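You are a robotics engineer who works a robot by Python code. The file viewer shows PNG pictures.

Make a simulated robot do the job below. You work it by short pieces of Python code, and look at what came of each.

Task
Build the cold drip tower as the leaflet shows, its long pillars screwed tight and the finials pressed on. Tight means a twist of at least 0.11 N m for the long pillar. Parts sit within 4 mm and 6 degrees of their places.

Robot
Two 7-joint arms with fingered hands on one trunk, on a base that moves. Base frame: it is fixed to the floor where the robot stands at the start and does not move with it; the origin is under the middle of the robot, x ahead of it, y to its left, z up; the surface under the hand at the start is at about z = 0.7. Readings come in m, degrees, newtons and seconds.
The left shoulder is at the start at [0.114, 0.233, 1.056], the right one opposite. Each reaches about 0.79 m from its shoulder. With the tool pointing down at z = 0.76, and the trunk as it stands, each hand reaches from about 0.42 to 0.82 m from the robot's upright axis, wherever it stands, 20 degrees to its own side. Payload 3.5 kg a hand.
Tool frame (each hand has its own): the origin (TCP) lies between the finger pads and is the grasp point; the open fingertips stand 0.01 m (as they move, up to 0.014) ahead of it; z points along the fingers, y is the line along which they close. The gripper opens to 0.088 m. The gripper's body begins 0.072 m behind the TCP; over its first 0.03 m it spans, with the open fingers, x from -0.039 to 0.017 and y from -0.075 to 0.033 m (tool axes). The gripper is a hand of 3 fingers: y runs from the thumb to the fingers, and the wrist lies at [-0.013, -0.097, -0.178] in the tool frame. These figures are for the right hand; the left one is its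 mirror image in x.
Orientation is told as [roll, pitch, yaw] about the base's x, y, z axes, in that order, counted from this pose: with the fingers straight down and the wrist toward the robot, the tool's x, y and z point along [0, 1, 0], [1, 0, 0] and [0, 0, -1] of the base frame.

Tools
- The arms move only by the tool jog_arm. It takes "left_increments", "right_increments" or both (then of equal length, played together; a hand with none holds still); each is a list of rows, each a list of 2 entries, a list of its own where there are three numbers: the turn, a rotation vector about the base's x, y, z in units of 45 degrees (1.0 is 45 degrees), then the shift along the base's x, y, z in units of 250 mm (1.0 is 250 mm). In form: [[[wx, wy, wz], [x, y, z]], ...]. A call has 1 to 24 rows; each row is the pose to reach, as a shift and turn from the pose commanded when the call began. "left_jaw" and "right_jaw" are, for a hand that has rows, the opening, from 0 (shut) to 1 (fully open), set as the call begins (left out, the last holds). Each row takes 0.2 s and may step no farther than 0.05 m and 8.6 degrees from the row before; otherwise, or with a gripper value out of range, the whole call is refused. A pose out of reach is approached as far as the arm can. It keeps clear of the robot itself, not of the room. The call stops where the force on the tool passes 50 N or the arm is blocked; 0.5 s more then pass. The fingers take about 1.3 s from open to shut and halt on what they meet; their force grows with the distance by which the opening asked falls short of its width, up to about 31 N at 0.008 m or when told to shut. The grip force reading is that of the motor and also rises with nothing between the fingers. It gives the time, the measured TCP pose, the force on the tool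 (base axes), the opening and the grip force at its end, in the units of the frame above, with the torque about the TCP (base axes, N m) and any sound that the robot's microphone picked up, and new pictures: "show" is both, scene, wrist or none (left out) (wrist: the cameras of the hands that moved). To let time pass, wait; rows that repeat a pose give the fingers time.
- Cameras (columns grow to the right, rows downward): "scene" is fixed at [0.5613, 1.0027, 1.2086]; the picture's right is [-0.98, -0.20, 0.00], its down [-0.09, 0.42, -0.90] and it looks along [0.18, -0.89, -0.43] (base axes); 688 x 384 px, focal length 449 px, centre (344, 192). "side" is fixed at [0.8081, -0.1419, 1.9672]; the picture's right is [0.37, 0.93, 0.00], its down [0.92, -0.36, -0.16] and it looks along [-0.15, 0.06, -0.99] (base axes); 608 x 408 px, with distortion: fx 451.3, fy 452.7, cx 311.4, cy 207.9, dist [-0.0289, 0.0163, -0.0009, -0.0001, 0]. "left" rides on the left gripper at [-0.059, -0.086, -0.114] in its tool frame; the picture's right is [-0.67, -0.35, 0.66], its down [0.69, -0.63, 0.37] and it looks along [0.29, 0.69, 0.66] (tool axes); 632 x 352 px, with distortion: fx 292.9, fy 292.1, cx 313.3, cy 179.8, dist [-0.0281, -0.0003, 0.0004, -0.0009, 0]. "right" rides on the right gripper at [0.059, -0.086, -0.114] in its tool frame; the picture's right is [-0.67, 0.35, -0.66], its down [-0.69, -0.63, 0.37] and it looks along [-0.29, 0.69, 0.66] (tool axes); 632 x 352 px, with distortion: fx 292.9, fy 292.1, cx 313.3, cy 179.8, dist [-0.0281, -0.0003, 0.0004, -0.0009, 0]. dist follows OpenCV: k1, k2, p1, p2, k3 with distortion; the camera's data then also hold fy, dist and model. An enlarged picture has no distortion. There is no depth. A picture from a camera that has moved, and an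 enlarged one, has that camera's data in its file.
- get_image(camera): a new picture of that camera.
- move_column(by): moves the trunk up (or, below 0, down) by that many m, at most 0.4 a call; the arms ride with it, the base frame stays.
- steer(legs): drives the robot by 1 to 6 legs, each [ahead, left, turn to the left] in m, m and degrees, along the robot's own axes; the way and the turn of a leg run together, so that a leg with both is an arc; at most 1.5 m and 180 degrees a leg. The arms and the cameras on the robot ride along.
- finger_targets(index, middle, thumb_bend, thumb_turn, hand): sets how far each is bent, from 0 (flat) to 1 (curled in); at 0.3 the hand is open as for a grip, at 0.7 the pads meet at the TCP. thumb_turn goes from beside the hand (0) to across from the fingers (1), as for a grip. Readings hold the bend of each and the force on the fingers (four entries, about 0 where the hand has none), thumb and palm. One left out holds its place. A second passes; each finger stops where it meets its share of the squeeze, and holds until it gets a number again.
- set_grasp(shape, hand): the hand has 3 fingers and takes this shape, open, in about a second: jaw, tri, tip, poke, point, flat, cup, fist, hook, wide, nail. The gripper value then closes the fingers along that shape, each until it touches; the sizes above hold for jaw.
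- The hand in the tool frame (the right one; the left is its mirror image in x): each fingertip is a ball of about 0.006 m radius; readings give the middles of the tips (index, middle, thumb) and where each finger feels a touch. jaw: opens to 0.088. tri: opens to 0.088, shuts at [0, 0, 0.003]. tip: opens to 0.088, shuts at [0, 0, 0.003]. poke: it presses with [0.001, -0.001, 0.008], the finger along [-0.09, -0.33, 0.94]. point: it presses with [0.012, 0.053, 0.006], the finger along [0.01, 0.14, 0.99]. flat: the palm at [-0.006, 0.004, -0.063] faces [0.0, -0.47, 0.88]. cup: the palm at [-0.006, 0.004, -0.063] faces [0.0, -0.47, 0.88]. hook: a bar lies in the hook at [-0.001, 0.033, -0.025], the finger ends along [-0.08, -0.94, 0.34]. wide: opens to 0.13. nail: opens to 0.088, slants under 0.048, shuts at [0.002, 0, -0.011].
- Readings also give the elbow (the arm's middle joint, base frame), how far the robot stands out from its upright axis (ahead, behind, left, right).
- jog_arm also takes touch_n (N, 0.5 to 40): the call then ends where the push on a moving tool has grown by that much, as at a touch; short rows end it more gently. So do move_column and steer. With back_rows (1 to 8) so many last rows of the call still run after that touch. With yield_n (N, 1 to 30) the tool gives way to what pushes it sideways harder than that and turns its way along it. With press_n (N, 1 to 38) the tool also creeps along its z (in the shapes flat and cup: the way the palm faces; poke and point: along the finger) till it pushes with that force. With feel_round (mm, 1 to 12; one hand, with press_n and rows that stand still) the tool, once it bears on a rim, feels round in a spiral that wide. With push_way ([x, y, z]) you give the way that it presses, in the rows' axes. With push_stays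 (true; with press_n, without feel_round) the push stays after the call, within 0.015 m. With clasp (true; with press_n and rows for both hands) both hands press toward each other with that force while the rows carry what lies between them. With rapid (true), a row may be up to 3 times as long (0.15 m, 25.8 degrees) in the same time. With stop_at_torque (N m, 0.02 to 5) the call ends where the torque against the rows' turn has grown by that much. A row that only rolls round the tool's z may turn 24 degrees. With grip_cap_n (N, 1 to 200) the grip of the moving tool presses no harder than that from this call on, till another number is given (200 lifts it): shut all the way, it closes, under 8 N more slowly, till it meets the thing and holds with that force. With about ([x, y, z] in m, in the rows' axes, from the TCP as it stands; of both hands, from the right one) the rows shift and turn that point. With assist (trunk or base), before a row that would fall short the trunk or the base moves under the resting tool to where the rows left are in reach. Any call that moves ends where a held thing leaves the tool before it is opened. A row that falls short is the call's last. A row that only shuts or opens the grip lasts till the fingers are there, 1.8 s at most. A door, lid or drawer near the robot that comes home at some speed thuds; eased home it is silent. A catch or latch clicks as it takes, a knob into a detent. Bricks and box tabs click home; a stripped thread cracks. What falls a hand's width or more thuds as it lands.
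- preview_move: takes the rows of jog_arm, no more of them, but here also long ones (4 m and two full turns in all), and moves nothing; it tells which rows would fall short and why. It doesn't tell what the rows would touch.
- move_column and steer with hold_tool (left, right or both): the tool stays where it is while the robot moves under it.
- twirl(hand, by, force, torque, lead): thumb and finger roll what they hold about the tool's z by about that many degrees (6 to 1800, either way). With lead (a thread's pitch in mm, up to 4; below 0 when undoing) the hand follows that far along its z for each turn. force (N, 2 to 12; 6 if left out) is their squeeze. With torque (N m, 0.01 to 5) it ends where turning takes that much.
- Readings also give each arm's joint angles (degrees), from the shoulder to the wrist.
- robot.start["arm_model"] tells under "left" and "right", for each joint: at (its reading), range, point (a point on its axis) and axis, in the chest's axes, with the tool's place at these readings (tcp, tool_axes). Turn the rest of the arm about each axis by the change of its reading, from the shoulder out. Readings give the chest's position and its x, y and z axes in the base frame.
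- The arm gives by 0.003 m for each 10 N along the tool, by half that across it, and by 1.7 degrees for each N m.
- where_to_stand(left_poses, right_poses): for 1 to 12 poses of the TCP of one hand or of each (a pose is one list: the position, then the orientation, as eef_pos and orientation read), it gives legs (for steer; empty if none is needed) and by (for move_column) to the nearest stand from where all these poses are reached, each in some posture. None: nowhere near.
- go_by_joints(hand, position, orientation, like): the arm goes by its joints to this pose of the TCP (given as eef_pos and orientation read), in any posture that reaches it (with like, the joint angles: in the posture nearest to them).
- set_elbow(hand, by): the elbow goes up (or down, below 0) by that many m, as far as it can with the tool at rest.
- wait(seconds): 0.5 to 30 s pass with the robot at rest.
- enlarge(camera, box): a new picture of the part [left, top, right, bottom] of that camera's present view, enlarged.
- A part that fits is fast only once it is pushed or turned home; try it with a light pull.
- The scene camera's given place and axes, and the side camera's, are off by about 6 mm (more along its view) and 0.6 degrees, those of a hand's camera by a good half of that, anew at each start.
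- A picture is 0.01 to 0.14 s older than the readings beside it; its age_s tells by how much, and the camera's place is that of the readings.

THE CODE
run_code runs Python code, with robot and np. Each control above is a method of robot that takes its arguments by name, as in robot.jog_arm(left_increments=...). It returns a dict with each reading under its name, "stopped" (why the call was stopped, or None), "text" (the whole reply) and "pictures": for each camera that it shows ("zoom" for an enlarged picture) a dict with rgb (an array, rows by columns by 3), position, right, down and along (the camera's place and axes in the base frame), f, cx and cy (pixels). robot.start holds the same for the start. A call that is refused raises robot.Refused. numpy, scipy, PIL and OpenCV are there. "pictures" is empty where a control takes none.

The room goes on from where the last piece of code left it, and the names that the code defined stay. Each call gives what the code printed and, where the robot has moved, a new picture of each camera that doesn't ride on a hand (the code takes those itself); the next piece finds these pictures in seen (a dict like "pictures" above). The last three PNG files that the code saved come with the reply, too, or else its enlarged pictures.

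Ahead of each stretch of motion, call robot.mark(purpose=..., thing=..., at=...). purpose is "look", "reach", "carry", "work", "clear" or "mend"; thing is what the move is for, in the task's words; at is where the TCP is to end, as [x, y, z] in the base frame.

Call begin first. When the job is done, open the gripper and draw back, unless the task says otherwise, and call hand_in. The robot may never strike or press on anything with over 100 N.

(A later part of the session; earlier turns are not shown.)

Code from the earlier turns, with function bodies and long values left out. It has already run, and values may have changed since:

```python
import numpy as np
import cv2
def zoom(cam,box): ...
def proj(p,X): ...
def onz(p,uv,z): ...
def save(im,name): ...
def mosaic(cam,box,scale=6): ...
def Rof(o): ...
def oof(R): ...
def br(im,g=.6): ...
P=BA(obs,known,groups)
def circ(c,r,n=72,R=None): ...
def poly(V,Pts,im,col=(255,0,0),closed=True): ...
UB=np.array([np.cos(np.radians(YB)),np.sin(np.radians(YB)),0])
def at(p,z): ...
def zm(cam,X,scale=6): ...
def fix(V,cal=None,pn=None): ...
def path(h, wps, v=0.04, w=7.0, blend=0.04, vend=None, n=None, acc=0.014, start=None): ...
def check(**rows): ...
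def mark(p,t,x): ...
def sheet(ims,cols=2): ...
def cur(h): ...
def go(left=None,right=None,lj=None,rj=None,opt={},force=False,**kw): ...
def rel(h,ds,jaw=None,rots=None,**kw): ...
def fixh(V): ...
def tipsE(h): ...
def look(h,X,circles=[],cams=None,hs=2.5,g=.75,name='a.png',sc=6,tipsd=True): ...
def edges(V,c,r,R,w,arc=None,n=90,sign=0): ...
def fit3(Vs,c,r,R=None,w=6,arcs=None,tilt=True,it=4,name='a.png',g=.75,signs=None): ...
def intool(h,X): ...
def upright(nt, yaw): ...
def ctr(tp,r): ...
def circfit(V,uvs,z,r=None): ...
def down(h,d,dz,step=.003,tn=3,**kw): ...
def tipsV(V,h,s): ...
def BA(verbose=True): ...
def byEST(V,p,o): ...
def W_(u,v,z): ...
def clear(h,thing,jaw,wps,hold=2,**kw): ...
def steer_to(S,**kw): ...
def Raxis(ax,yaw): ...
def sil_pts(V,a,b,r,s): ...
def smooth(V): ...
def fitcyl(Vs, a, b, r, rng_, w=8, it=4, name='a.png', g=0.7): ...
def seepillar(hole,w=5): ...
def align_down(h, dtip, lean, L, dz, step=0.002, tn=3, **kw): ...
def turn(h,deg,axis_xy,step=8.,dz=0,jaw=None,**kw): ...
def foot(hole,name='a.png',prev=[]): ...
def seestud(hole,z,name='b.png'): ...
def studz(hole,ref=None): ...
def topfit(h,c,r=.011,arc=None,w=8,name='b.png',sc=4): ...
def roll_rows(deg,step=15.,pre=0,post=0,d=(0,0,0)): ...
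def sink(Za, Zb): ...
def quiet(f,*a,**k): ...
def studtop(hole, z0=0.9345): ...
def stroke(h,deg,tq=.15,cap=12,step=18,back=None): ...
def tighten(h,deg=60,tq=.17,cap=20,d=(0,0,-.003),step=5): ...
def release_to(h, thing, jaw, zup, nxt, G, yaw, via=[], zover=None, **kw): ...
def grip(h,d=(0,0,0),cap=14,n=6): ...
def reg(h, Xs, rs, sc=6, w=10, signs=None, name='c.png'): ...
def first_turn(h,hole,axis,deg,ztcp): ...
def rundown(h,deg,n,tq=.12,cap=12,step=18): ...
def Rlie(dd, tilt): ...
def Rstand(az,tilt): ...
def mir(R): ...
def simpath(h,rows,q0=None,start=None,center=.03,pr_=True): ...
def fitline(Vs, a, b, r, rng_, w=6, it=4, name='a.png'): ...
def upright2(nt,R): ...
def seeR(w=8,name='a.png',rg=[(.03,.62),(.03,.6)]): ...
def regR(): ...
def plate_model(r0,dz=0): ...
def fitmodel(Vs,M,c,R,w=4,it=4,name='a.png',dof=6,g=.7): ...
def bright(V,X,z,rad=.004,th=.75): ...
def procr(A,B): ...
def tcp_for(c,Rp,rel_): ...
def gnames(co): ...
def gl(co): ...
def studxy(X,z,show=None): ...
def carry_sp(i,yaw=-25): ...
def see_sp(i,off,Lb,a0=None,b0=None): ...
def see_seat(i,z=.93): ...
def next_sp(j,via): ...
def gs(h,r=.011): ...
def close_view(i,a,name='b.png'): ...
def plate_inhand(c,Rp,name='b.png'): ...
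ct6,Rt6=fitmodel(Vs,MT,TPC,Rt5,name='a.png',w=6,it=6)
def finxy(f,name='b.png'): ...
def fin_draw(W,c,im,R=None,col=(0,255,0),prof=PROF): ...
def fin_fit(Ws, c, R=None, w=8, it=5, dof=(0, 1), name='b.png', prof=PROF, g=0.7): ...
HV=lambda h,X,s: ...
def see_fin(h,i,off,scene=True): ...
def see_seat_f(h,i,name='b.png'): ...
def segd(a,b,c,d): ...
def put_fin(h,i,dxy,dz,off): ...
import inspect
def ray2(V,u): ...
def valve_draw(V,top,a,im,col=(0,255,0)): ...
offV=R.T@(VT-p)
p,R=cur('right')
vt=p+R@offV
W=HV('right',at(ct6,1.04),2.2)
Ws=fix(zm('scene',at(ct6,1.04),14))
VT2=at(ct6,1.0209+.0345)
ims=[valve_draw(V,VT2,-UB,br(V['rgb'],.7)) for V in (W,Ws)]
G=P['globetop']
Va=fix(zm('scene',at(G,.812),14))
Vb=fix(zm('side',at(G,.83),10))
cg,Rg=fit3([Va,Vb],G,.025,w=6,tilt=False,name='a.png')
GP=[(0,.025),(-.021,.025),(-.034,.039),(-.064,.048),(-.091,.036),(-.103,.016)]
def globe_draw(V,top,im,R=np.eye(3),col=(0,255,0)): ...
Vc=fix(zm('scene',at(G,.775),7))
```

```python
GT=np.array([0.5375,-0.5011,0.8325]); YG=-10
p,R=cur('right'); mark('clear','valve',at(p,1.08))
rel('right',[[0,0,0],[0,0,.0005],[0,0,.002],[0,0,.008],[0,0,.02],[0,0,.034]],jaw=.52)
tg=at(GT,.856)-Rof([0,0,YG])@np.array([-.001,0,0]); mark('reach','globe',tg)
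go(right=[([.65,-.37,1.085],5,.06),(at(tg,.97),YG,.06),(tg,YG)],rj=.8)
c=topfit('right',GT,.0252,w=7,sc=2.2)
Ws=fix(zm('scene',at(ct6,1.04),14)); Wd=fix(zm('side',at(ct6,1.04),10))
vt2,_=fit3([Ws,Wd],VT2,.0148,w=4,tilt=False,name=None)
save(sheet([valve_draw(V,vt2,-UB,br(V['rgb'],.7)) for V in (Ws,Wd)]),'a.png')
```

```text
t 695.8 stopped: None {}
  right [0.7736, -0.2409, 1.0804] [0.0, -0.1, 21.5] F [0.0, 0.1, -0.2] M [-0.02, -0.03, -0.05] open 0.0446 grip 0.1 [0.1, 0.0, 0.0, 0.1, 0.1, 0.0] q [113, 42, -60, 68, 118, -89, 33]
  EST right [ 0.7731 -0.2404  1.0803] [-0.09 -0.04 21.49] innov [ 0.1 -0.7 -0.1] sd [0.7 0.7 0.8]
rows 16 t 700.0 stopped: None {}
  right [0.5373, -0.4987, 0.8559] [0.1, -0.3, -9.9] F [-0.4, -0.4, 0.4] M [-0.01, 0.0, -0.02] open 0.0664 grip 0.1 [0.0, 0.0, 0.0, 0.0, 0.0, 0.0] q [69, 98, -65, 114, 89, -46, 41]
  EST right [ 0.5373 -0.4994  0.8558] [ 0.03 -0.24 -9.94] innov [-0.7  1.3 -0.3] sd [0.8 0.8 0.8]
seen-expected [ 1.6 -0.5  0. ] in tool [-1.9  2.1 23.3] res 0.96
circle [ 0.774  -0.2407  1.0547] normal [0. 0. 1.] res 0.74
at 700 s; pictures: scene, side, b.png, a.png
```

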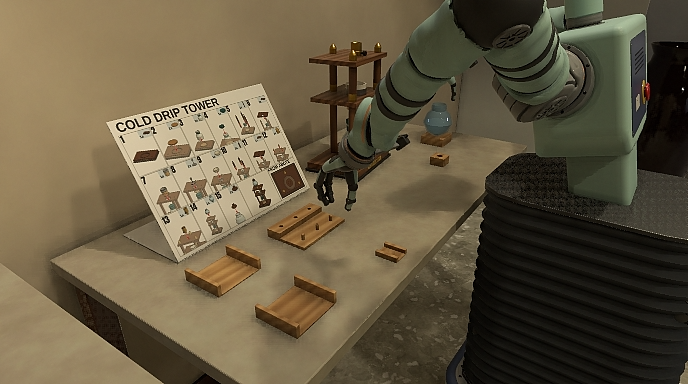

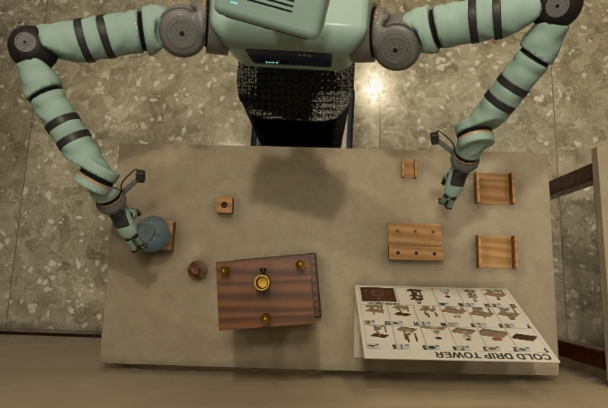

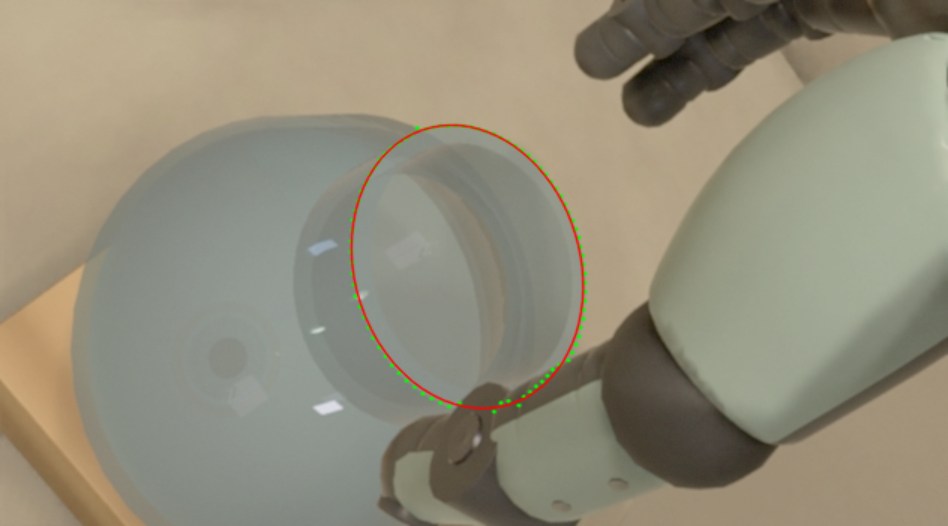

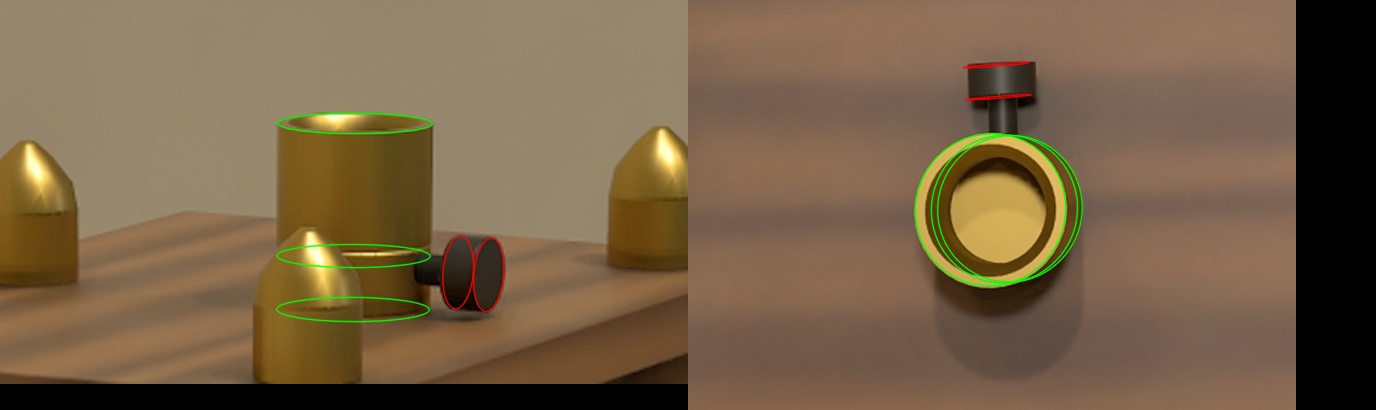

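```python
Wd=fix(zm('side',vt2-.02*UB+[0,0,-.026],16)); g=cv2.cvtColor(Wd['rgb'],cv2.COLOR_RGB2LAB).astype(float)
ims=[]
for yw_ in (-16.7,-18.7,-20.7):
    a=-np.array([np.cos(np.radians(yw_)),np.sin(np.radians(yw_)),0]); ims.append(valve_draw(Wd,vt2,a,br(Wd['rgb'],.6)))
ims.append(br(Wd['rgb'],.6))
save(sheet(ims),'a.png'); print(np.degrees(np.arctan2(UB[1],UB[0])),oof(Rt6@Rof([0,0,0])))
```

```text
-16.75 [  0.04479805   0.03580475 -16.68939495]
at 700 s; pictures: a.png
```

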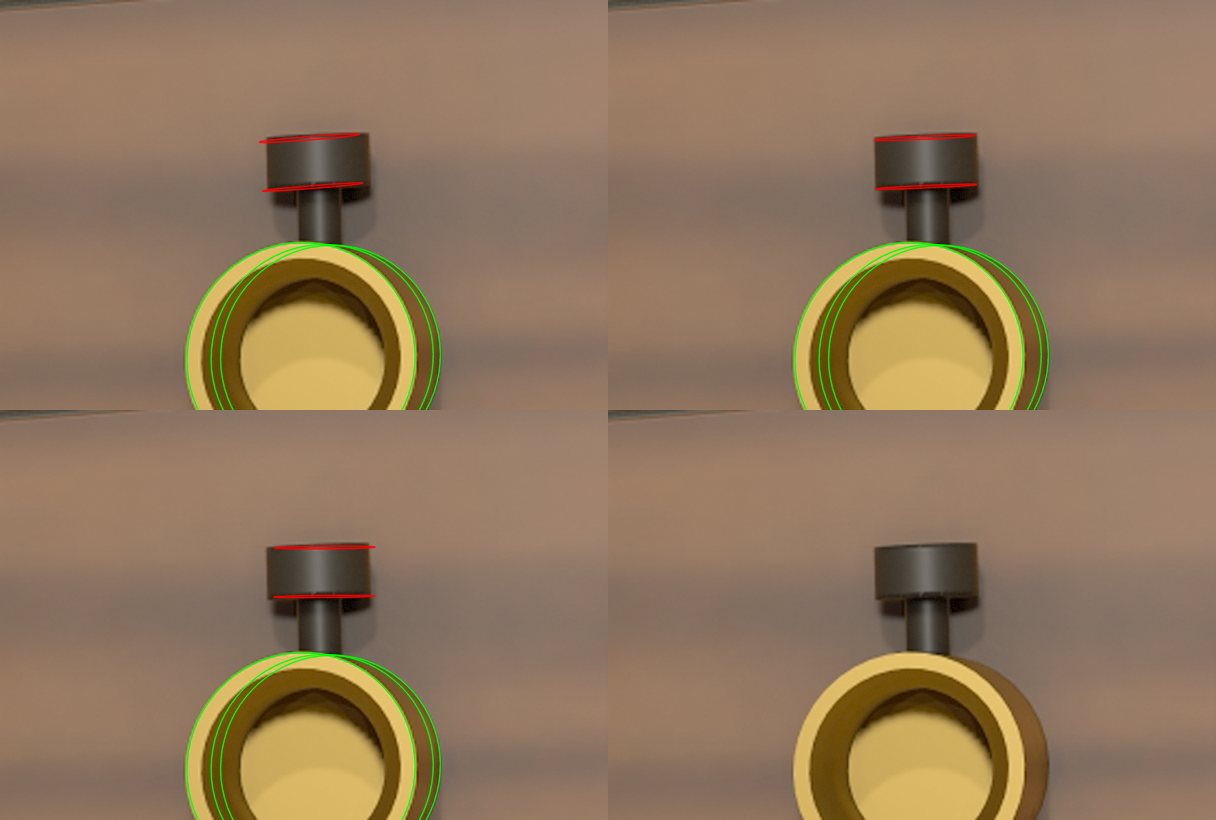

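```python
p,R=cur('right'); d=R@np.array([-.0009,.0008,0]); d[2]=0
tg=at(p+d,0.8265); mark('reach','globe',tg)
go(right=[(tg,YG)],opt={'v':.009},touch_n=4)
rel('right',[[0,0,0]]*7,jaw=.42,grip_cap_n=14); gs('right',.0252)
W=HV('right',at(GT,.81),1.6); Wd=fix(zm('side',at(GT,.80),6))
save(sheet([globe_draw(W,GT,br(W['rgb'],.7)),globe_draw(Wd,GT,br(Wd['rgb'],.7))]),'b.png'); print(intool('right',GT)*1e3)
```

```text
rows 5 t 701.6 stopped: None {}
  right [0.5381, -0.5006, 0.827] [-0.1, 0.3, -9.9] F [-0.4, -0.1, -0.1] M [0.02, 0.04, -0.02] open 0.0664 grip 0.0 [0.1, 0.0, 0.2, 0.0, 0.1, 0.1] q [66, 96, -66, 113, 84, -44, 42]
  EST right [ 0.538  -0.5006  0.8268] [-0.19  0.28 -9.88] innov [ 0.2 -0.5  0.8] sd [0.7 0.7 0.7]
t 703.8 stopped: None {'left_mean force': [-0.12, -0.03, -0.15], 'right_mean force': [-0.29, -0.15, 0.53], 'right_touch': [[0.0048, 0.0246, 0.0036], [-0.0088, 0.0252, 0.0028], [-0.0008, -0.0251, 0.003]]}
  right [0.5382, -0.5004, 0.8275] [-0.1, 0.3, -9.9] F [-0.9, -0.2, 0.6] M [0.03, 0.02, 0.02] open 0.0431 grip 14.5 [8.6, 4.2, 0.1, 0.0, 13.0, 0.0] q [66, 96, -66, 113, 84, -44, 42]
  EST right [ 0.5381 -0.5006  0.8271] [-0.18  0.26 -9.88] innov [ 0.2 -0.1  1. ] sd [0.6 0.6 0.6]
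   703.8 [[0.0057, 0.0283, 0.0029], [-0.0104, 0.0287, 0.0032], [-0.0004, -0.0274, 0.0028]] [8.6, 4.2, 0.1, 0.0, 13.0, 0.0] [0.5, 0.5, 0.51, 1.0] 0.0431 14.5 [-3.   1.1 28.6]
[-0.60372504 -0.50148951 -5.38783241]
at 704 s; pictures: scene, side, b.png
```

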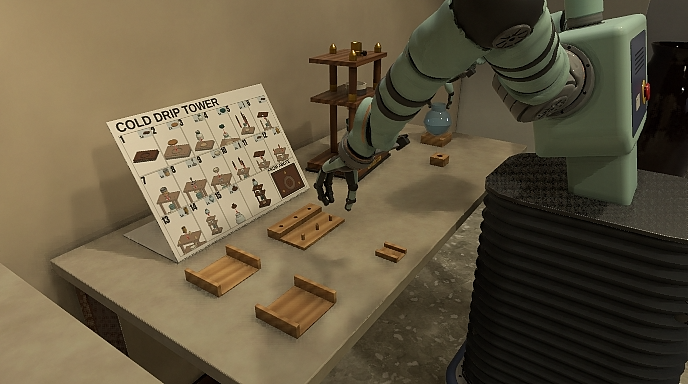

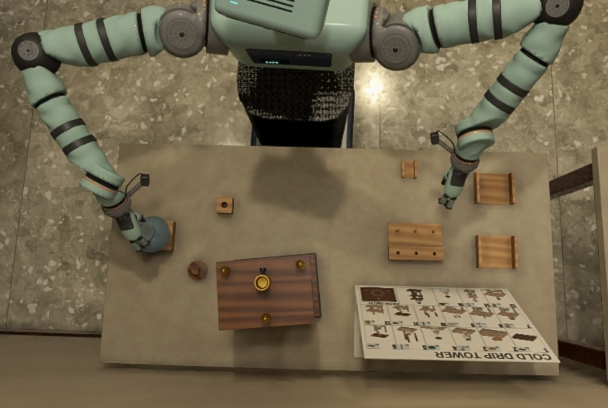

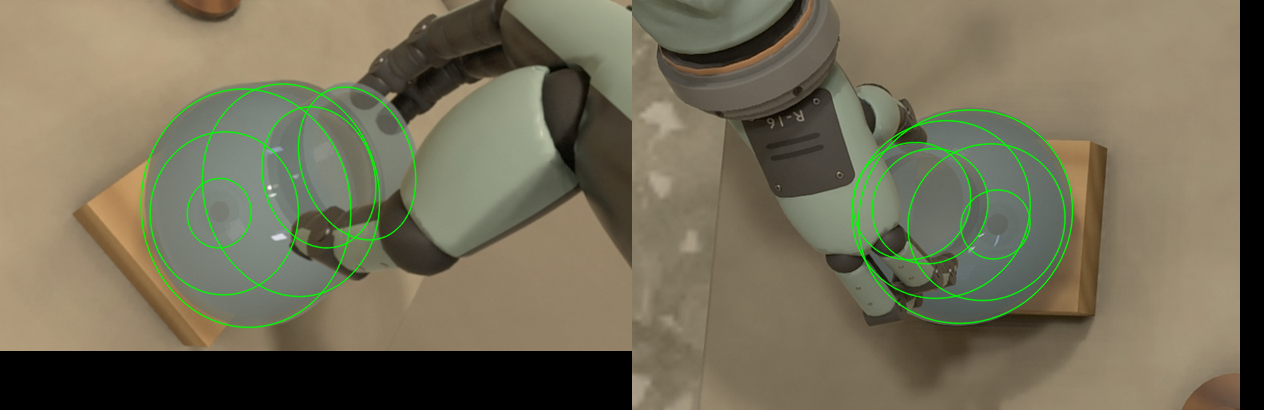

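```python
p,R=cur('right'); offG=R.T@(GT-p); YG2=-5
hov=at(vt2,1.195)-Rof([0,0,YG2])@offG; print(hov)
wp=[(at(p,1.0),YG,.08),([.62,-.41,1.198],-8,.06),(at(hov,1.2),YG2,.008),(hov,YG2)]
print(check(right=path('right',wp,n=24)))
mark('carry','globe',hov)
rel('right',[[0,0,z] for z in (.002,.006,.012,.02,.029,.039,.05)]); gs('right',.0252)
p,R=cur('right'); gt=p+R@offG
Ws=fix(zm('scene',gt-[0,0,.08],7)); W=HV('right',gt-[0,0,.02],1.6)
save(sheet([globe_draw(W,gt,br(W['rgb'],.7)),globe_draw(Ws,gt,br(Ws['rgb'],.7))]),'b.png')
```

```text
[ 0.77457258 -0.24011588  1.18961217]
True
t 705.8 stopped: None {'right_touch': [[0.0049, 0.0253, 0.0036], [-0.0071, 0.0251, 0.0037], [-0.0012, -0.0238, 0.0034]]}
  right [0.5381, -0.5008, 0.8787] [-0.1, 0.2, -9.9] F [0.1, 0.5, -1.6] M [0.0, -0.01, -0.02] open 0.0427 grip 13.8 [9.1, 4.6, 0.0, 0.0, 13.4, 0.0] q [71, 99, -63, 114, 94, -50, 40]
  EST right [ 0.538  -0.5006  0.8772] [-0.1   0.27 -9.93] innov [-0.3  0.1  0.4] sd [0.6 0.6 0.6]
   705.8 [[0.0048, 0.0283, 0.0036], [-0.0085, 0.0289, 0.0022], [0.0003, -0.0285, 0.0014]] [9.1, 4.6, 0.0, 0.0, 13.4, 0.0] [0.5, 0.49, 0.52, 1.0] 0.0427 13.8 [-3.1  0.3 29.1]
at 706 s; pictures: scene, side, b.png
```

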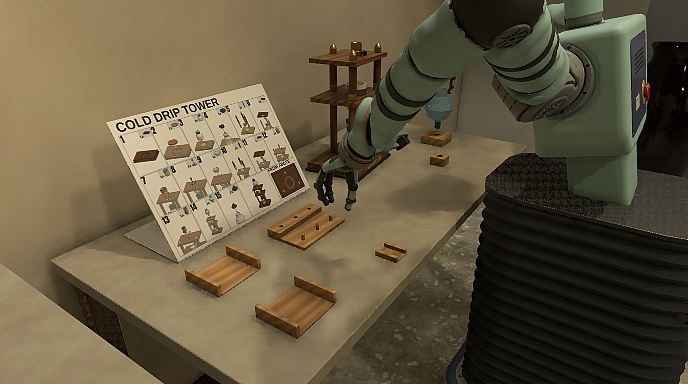

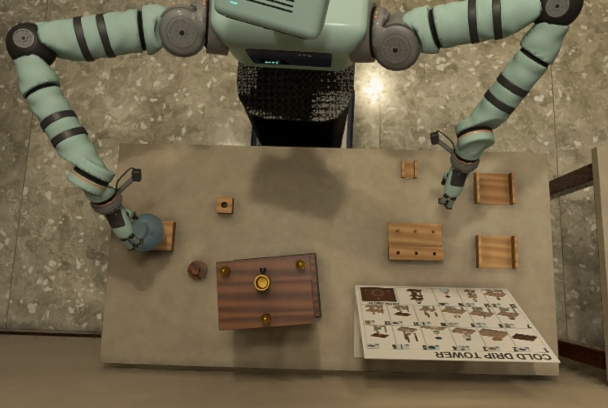

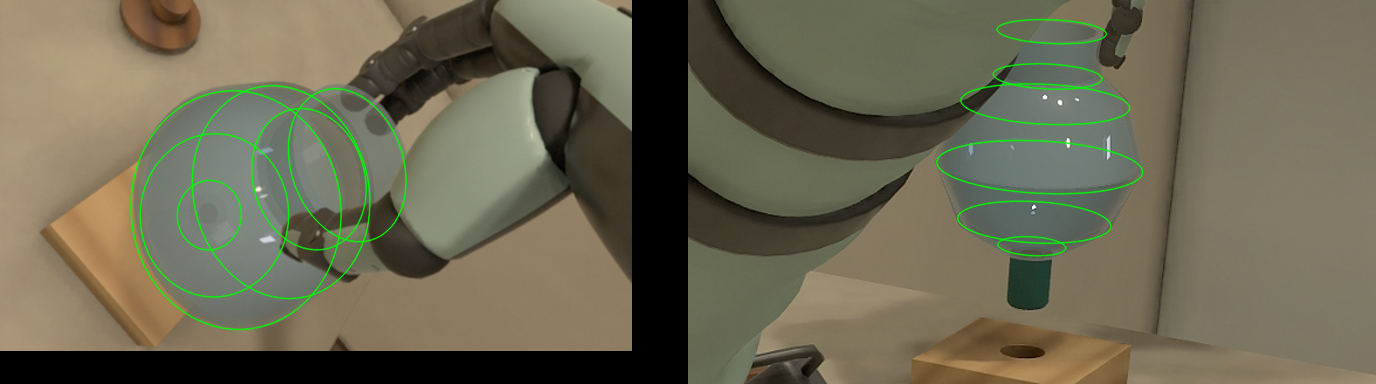

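```python
p,R=cur('right')
go(right=[(at(p,1.0),YG,.08),([.62,-.41,1.198],-8,.06),(at(hov,1.2),YG2,.008),(hov,YG2)],opt={'n':24}); gs('right',.0252)
p,R=cur('right'); gt=p+R@offG; print(gt)
Ws=fix(zm('scene',at(vt2,1.07),14)); W=HV('right',at(vt2,1.07),3)
ims=[]
for V in (W,Ws):
    im=br(V['rgb'],.7)
    for z in (-.106,-.131): poly(V,circ(gt+[0,0,z],.01),im,(0,255,0))
    poly(V,circ(vt2,.0148),im,(0,255,255)); ims.append(im)
Ws2=fix(zm('scene',at(vt2,1.12),6)); Wd=fix(zm('side',at(vt2,1.14),5))
ims+= [globe_draw(V,gt,br(V['rgb'],.7)) for V in (Wd,Ws2)]
save(sheet(ims),'b.png')
```

```text
rows 24 t 711.6 stopped: None {'right_touch': [[0.0044, 0.0252, 0.0028], [-0.0082, 0.0251, 0.0029], [-0.0005, -0.0242, 0.0022]]}
  right [0.7749, -0.2405, 1.1899] [-0.1, -0.2, -5.5] F [0.6, -0.2, -2.5] M [0.03, -0.02, -0.02] open 0.0424 grip 14.0 [8.9, 4.7, 0.1, 0.0, 13.1, 0.0] q [130, 36, -63, 52, 118, -106, 61]
  EST right [ 0.7752 -0.2405  1.1895] [-0.12 -0.09 -5.44] innov [ 1.  -0.7 -0.1] sd [0.8 0.8 0.8]
   711.6 [[0.0048, 0.0283, 0.0036], [-0.0085, 0.0289, 0.0022], [0.0003, -0.0285, 0.0014]] [8.9, 4.7, 0.1, 0.0, 13.1, 0.0] [0.5, 0.49, 0.53, 1.0] 0.0424 14.0 [-3.1  0.3 29.1]
[ 0.77460498 -0.24107602  1.19491455]
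at 712 s; pictures: scene, side, b.png
```

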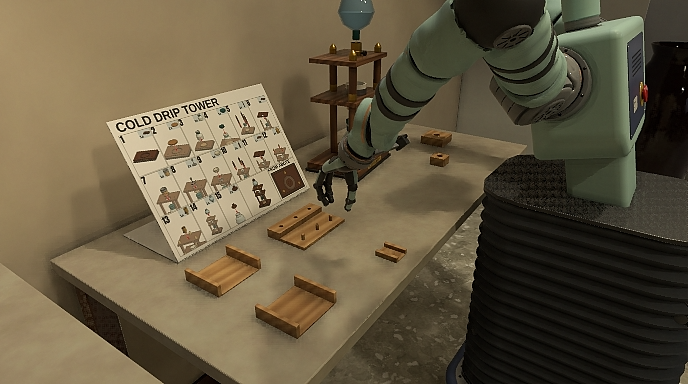

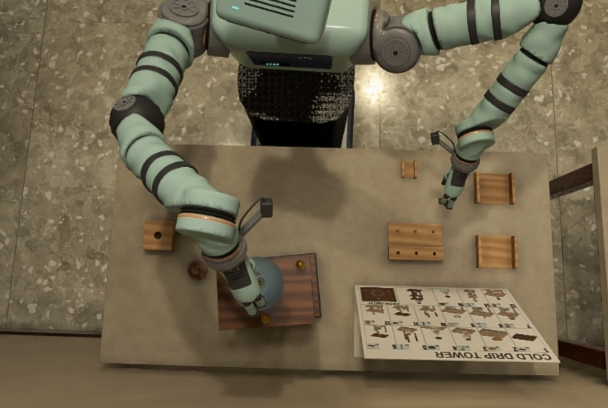

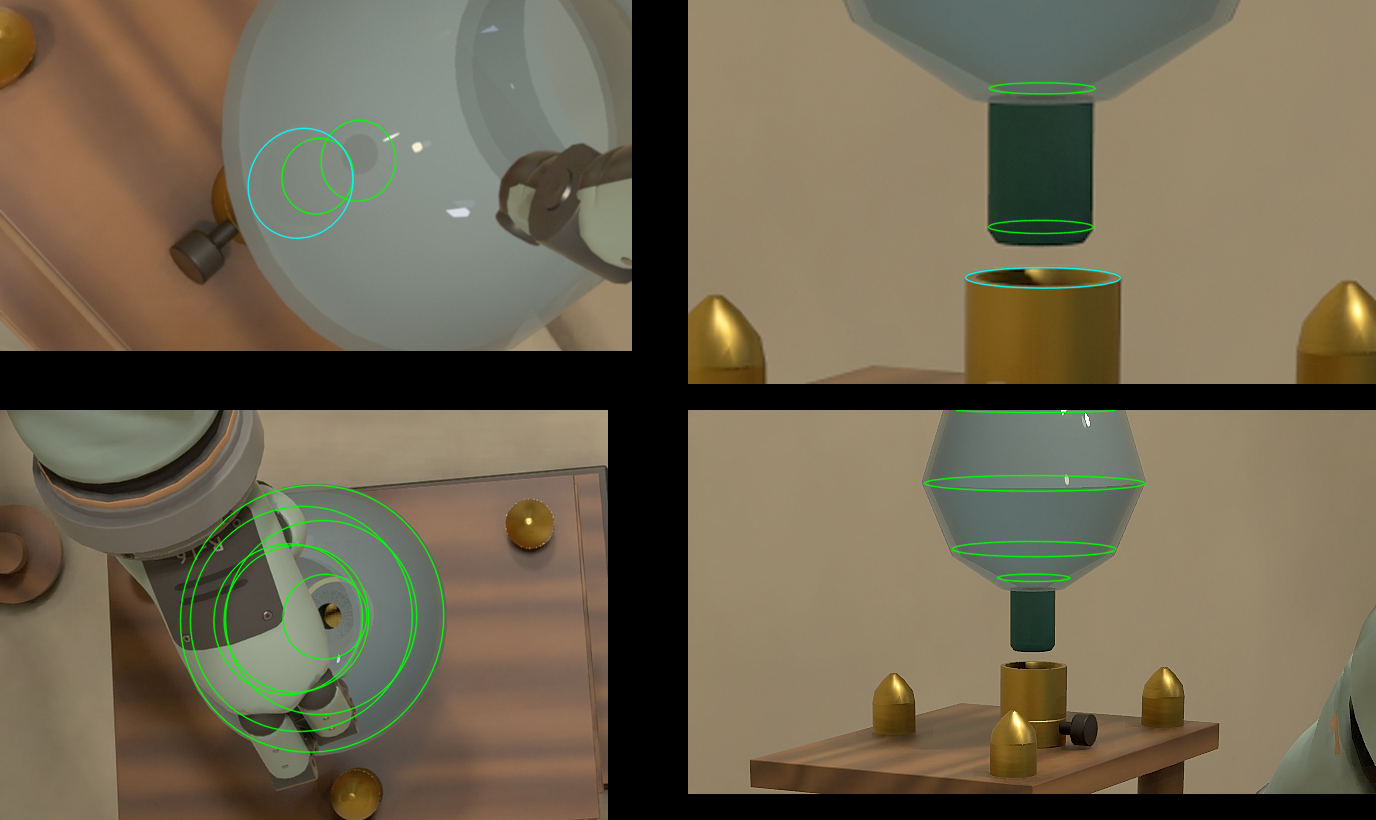

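```python
p,R=cur('right'); mark('carry','globe',p+[-.0006,-.0005,-.032])
down('right',(-.0006,-.0005),.036,step=.003,tn=3.5); gs('right',.0252)
p,R=cur('right'); gt=p+R@offG; print(gt)
Ws=fix(zm('scene',at(vt2,1.055),14)); Ws2=fix(zm('scene',at(vt2,1.10),5))
save(sheet([valve_draw(Ws,vt2,-UB,br(Ws['rgb'],.7)),globe_draw(Ws2,gt,br(Ws2['rgb'],.7))]),'b.png')
```

```text
t 714.4 stopped: stopped in row 12 (right hand): the force on the tool changed by as much as was asked; the commanded pose now lies on the row's line, as far along as the tool got {'right_touch': [[0.0026, 0.0251, 0.0039], [-0.007, 0.0249, 0.0029], [-0.0014, -0.0245, 0.002]], 'stopped in row 12 (right hand)': "the force on the tool changed by as much as was asked; the commanded pose now lies on the row's line, as far along as the tool got"}
  right [0.7737, -0.2401, 1.161] [-0.1, -0.1, -5.2] F [-0.4, -0.1, -0.8] M [-0.03, -0.04, 0.0] open 0.0428 grip 13.5 [9.4, 5.4, 0.1, 0.1, 13.6, 0.0] q [126, 38, -64, 60, 116, -103, 64]
  EST right [ 0.7742 -0.2407  1.1602] [-0.17 -0.04 -5.28] innov [-0.7  0.6  6.7] sd [0.8 0.8 1.1]
   714.4 [[0.0043, 0.0283, 0.0037], [-0.0096, 0.0282, 0.0034], [0.0003, -0.0285, 0.0014]] [9.4, 5.4, 0.1, 0.1, 13.6, 0.0] [0.5, 0.5, 0.53, 1.0] 0.0428 13.5 [-2.4  0.2 28.9]
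[ 0.77359887 -0.24124093  1.16563571]
at 714 s; pictures: scene, side, b.png
```

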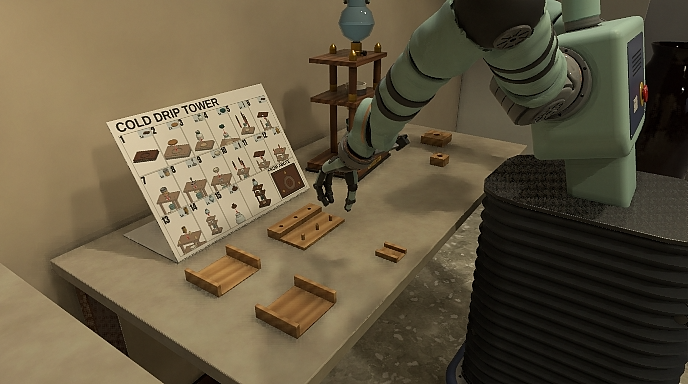

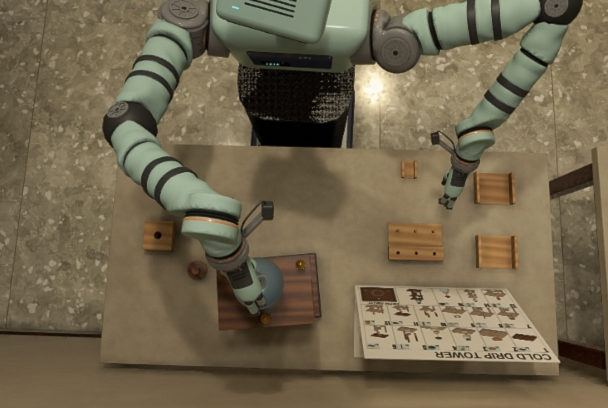

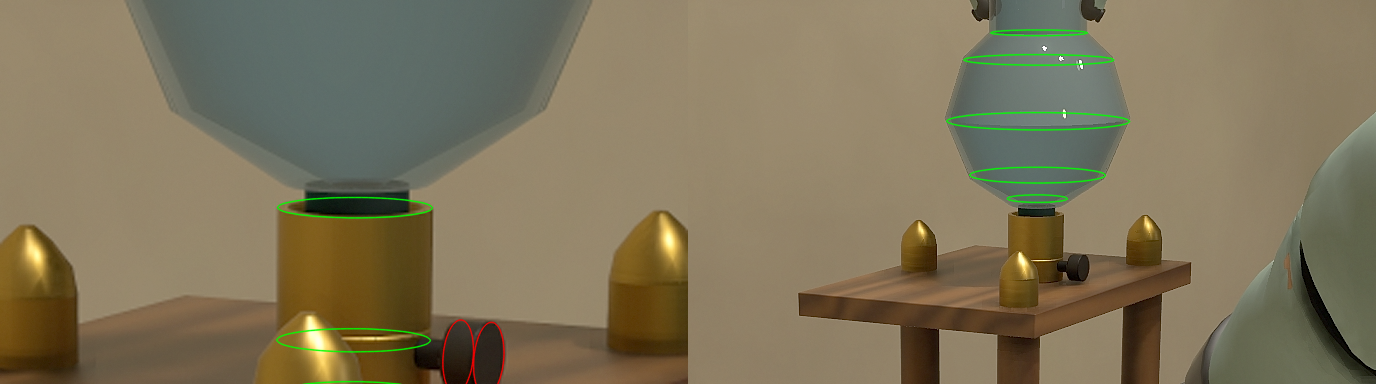

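```python
p,R=cur('right'); mark('carry','globe',p-[0,0,.0005])
rel('right',[[0,0,-.001],[0,0,-.002],[0,0,-.002],[0,0,-.002]]); gs('right',.0252)
Ws=fix(zm('scene',at(vt2,1.055),14)); 
L=P['lidknob']; Wl=[fix(zm('side',at(L,.725),10)),fix(zm('scene',at(L,.72),14))]
save(sheet([valve_draw(Ws,vt2,-UB,br(Ws['rgb'],.7)),br(Wl[0]['rgb'],.6),br(Wl[1]['rgb'],.6)]),'b.png')
```

```text
t 715.3 stopped: None {'left_mean force': [-0.22, -0.13, 0.75], 'right_mean force': [0.45, 0.1, 3.18], 'right_touch': [[0.0028, 0.0252, 0.0032], [-0.0077, 0.0251, 0.0032], [-0.0013, -0.0245, 0.0022]]}
  right [0.773, -0.2413, 1.1596] [-0.1, -0.2, -5.2] F [-0.2, 0.7, 2.9] M [-0.01, -0.01, 0.0] open 0.0428 grip 13.9 [9.6, 5.5, 0.0, 0.0, 13.7, 0.1] q [126, 38, -64, 60, 116, -103, 64]
  EST right [ 0.7738 -0.2407  1.1587] [-0.16 -0.13 -5.33] innov [-1.  -0.1  1. ] sd [0.7 0.7 0.8]
   715.3 [[0.0043, 0.0283, 0.0037], [-0.0096, 0.0282, 0.0034], [0.0003, -0.0285, 0.0014]] [9.6, 5.5, 0.0, 0.0, 13.7, 0.1] [0.5, 0.5, 0.53, 1.0] 0.0428 13.9 [-2.4  0.2 28.9]
at 715 s; pictures: scene, side, b.png
```

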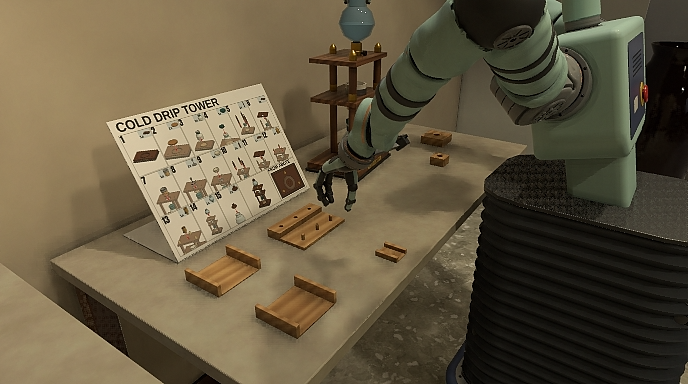

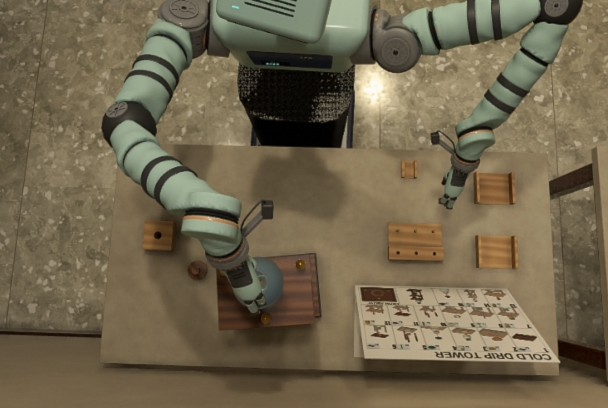

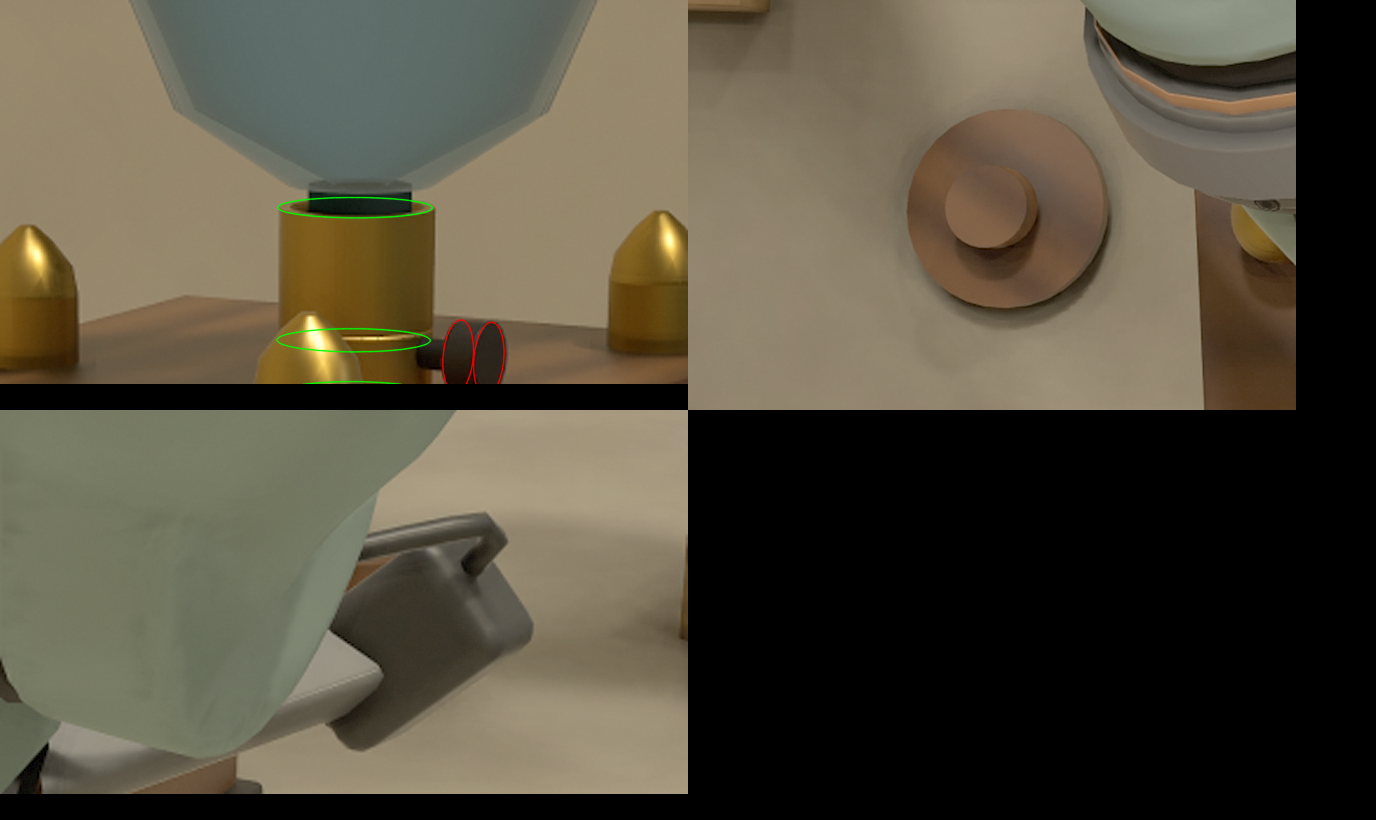

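```python
cl,_=fit3([Wl[0]],L,.011,w=5,tilt=False,name=None); Vd=Wl[0]
LK=onz(Vd,proj(Vd,cl)[0],.7335); LK=np.array(LK).ravel(); print('lid knob',LK)
YL=-8
p,R=cur('right'); mark('clear','globe',at(p,1.195))
rel('right',[[0,0,.001],[0,0,.0015],[0,0,.003],[0,0,.009],[0,0,.021],[0,0,.036]],jaw=.76)
tg=at(LK,.765)-Rof([0,0,YL])@np.array([-.001,0,0]); mark('reach','lid',tg)
p,R=cur('right')
go(right=[([.68,-.41,1.2],YL,.06),(at(tg,1.0),YL,.06),(tg,YL)],rj=.42)
c=topfit('right',LK,.011,w=7,sc=2.5)
Wd=fix(zm('side',at(vt2,1.15),6)); Ws2=fix(zm('scene',at(vt2,1.10),5))
gt2,_=fit3([Wd],at(vt2,1.163),.0252,w=5,tilt=False,name=None); gt2=np.array(onz(Wd,proj(Wd,gt2)[0],1.163)).ravel(); print(gt2)
save(sheet([globe_draw(V,gt2,br(V['rgb'],.7)) for V in (Wd,Ws2)]),'a.png')
```

```text
circle [ 0.6654 -0.4339  0.7284] normal [0. 0. 1.] res 0.25
lid knob [ 0.66599216 -0.43275012  0.7335    ]
t 718.6 stopped: None {}
  right [0.774, -0.2399, 1.1945] [-0.1, 0.0, -5.2] F [-0.3, 0.6, 0.1] M [-0.04, 0.03, 0.0] open 0.0686 grip 0.1 [0.0, 0.0, 0.0, 0.0, 0.0, 0.0] q [130, 35, -62, 51, 118, -106, 61]
  EST right [ 0.7738 -0.2404  1.1945] [-0.19  0.06 -5.26] innov [-0.   0.9 -0.8] sd [0.6 0.6 0.7]
rows 19 t 723.6 stopped: None {}
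  right [0.6672, -0.4299, 0.7655] [0.1, -0.2, -7.8] F [0.2, -0.2, 0.3] M [0.02, 0.02, -0.01] open 0.0368 grip 0.1 [0.0, 0.1, 0.0, 0.0, 0.0, 0.0] q [69, 66, -62, 96, 72, -57, 53]
  EST right [ 0.6666 -0.4304  0.765 ] [ 0.05 -0.16 -7.83] innov [ 0.8  2.3 -0. ] sd [0.8 0.8 0.9]
seen-expected [ 0.2 -0.9  0. ] in tool [-3.3 -0.1 31.5] res 0.25
circle [ 0.7736 -0.241   1.1709] normal [0. 0. 1.] res 0.23
[ 0.77328274 -0.24204149  1.163     ]
at 724 s; pictures: scene, side, b.png, a.png
```

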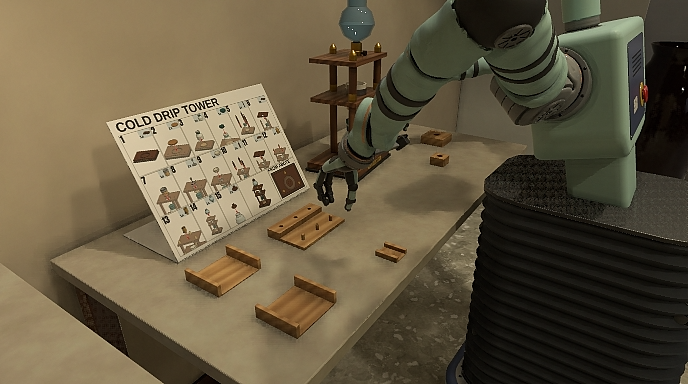

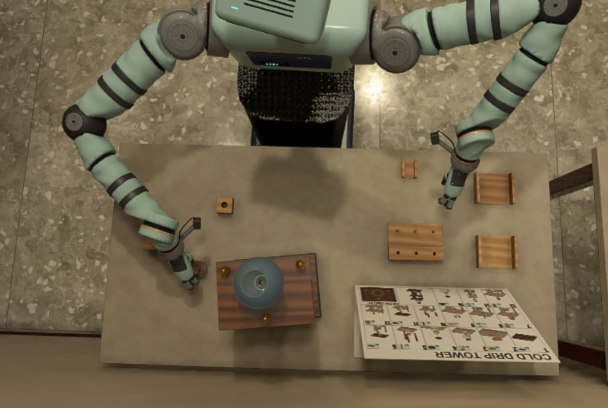

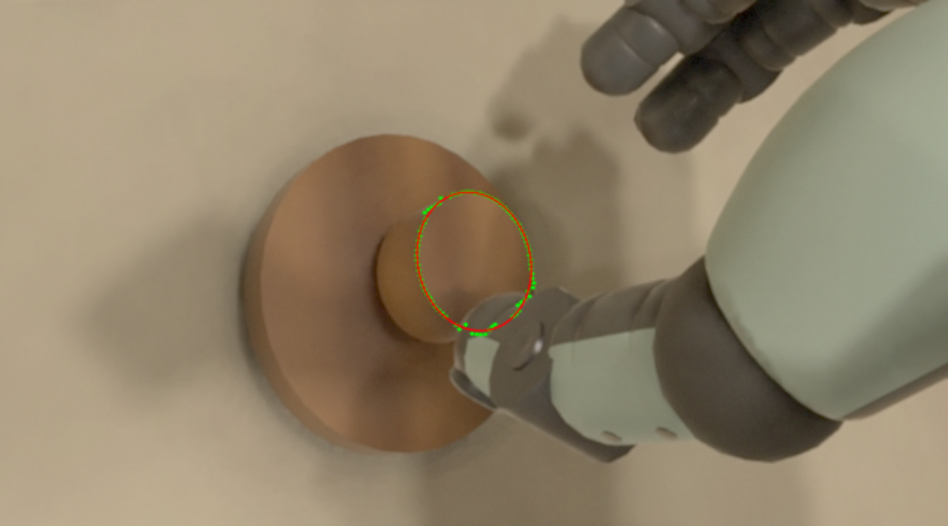

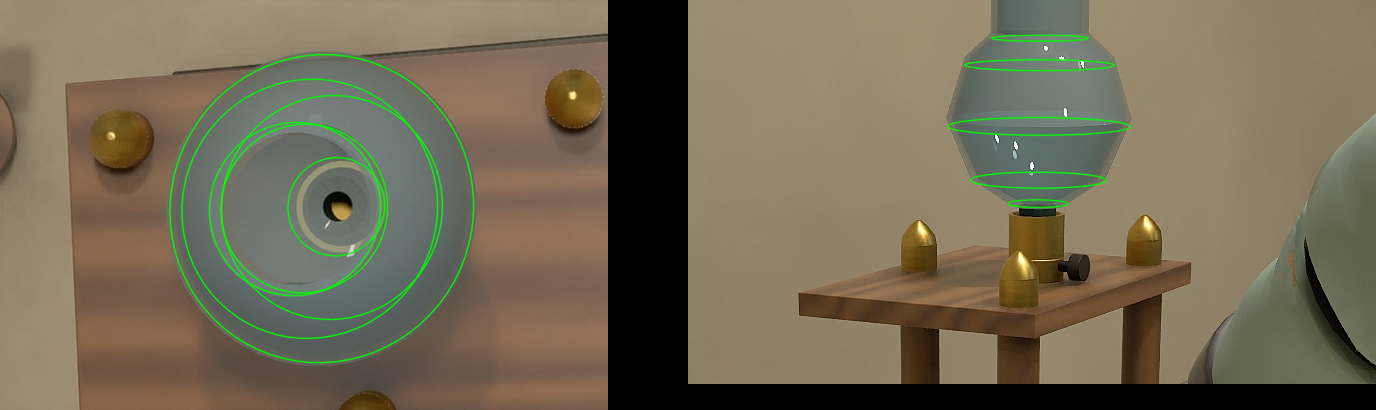

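```python
W=HV('right',LK-[0,0,.01],2.5)
ims=[]
for zd,rd in ((.7185,.027),(.7205,.027)):
    im=br(W['rgb'],.7)
    for z,r in ((.7335,.011),(zd,.011),(zd,rd),(zd-.008,rd)): poly(W,circ(at(c,z),r),im,(0,255,0))
    ims.append(im)
save(sheet(ims),'a.png')
```

```text
at 724 s; pictures: a.png
```

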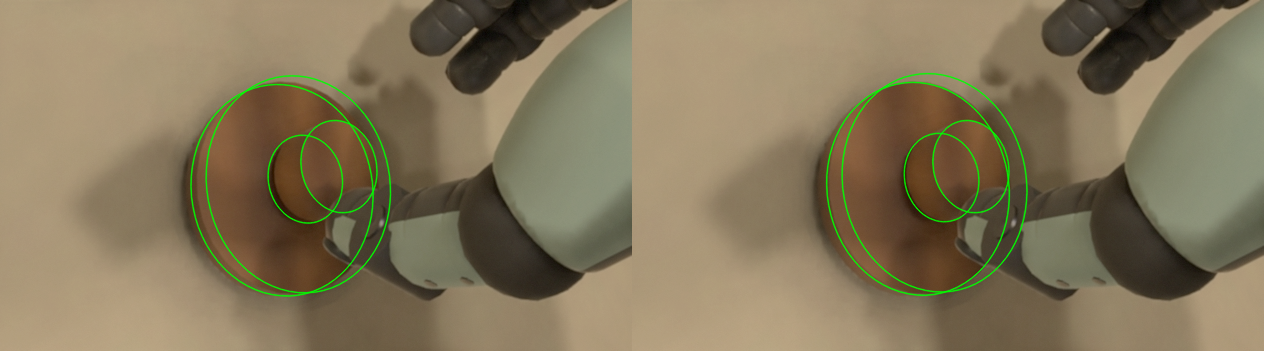

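```python
p,R=cur('right'); d=R@np.array([-.0020,-.0005,0]); d[2]=0
tg=at(p+d,0.7308); mark('reach','lid',tg)
go(right=[(tg,YL)],opt={'v':.009},touch_n=4)
rel('right',[[0,0,0]]*7,jaw=.125,grip_cap_n=10); gs('right',.011)
LP=[(0,.011),(-.012,.011),(-.019,.027),(-.025,.027)]
def lid_draw(V,top,im,R=np.eye(3),col=(0,255,0)):
    for z,r in LP: poly(V,circ(top+R[:,2]*z,r,R=R),im,col)
    return im
W=HV('right',LK-[0,0,.01],2.5); Wd=fix(zm('side',LK,8))
save(sheet([lid_draw(V,LK,br(V['rgb'],.7)) for V in (W,Wd)]),'b.png'); print(intool('right',LK)*1e3)
```

```text
rows 5 t 725.5 stopped: None {}
  right [0.6664, -0.4332, 0.7304] [0.1, -0.1, -7.8] F [-0.1, 0.0, 0.7] M [0.02, 0.02, -0.01] open 0.0368 grip 0.0 [0.1, 0.0, 0.1, 0.0, 0.0, 0.0] q [65, 63, -62, 93, 68, -53, 51]
  EST right [ 0.6659 -0.4328  0.7304] [ 0.15 -0.09 -7.86] innov [ 0.  -1.2 -0.9] sd [0.7 0.7 0.7]
t 727.4 stopped: None {'left_mean force': [-0.06, 0.08, 0.12], 'right_mean force': [-0.28, 0.15, 0.09], 'right_touch': [[0.0036, 0.0105, 0.0025], [-0.0068, 0.0102, 0.0029], [0.0002, -0.0091, 0.0024]]}
  right [0.6664, -0.4331, 0.7305] [0.1, -0.2, -7.8] F [0.0, 1.0, 0.0] M [0.01, 0.0, -0.01] open 0.0181 grip 10.0 [5.5, 2.1, 0.0, 0.1, 7.7, 0.0] q [65, 63, -62, 93, 68, -53, 51]
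  EST right [ 0.6659 -0.433   0.7303] [ 0.15 -0.15 -7.85] innov [ 0.  -0.6 -0.5] sd [0.6 0.6 0.6]
   727.4 [[0.0053, 0.0144, 0.0029], [-0.0093, 0.0141, 0.0028], [-0.0001, -0.0137, 0.0024]] [5.5, 2.1, 0.0, 0.1, 7.7, 0.0] [0.62, 0.63, 0.62, 1.0] 0.0181 10.0 [-1.7  1.2 15. ]
[ 0.26992951  0.08269321 -3.22520318]
at 727 s; pictures: scene, side, b.png
```

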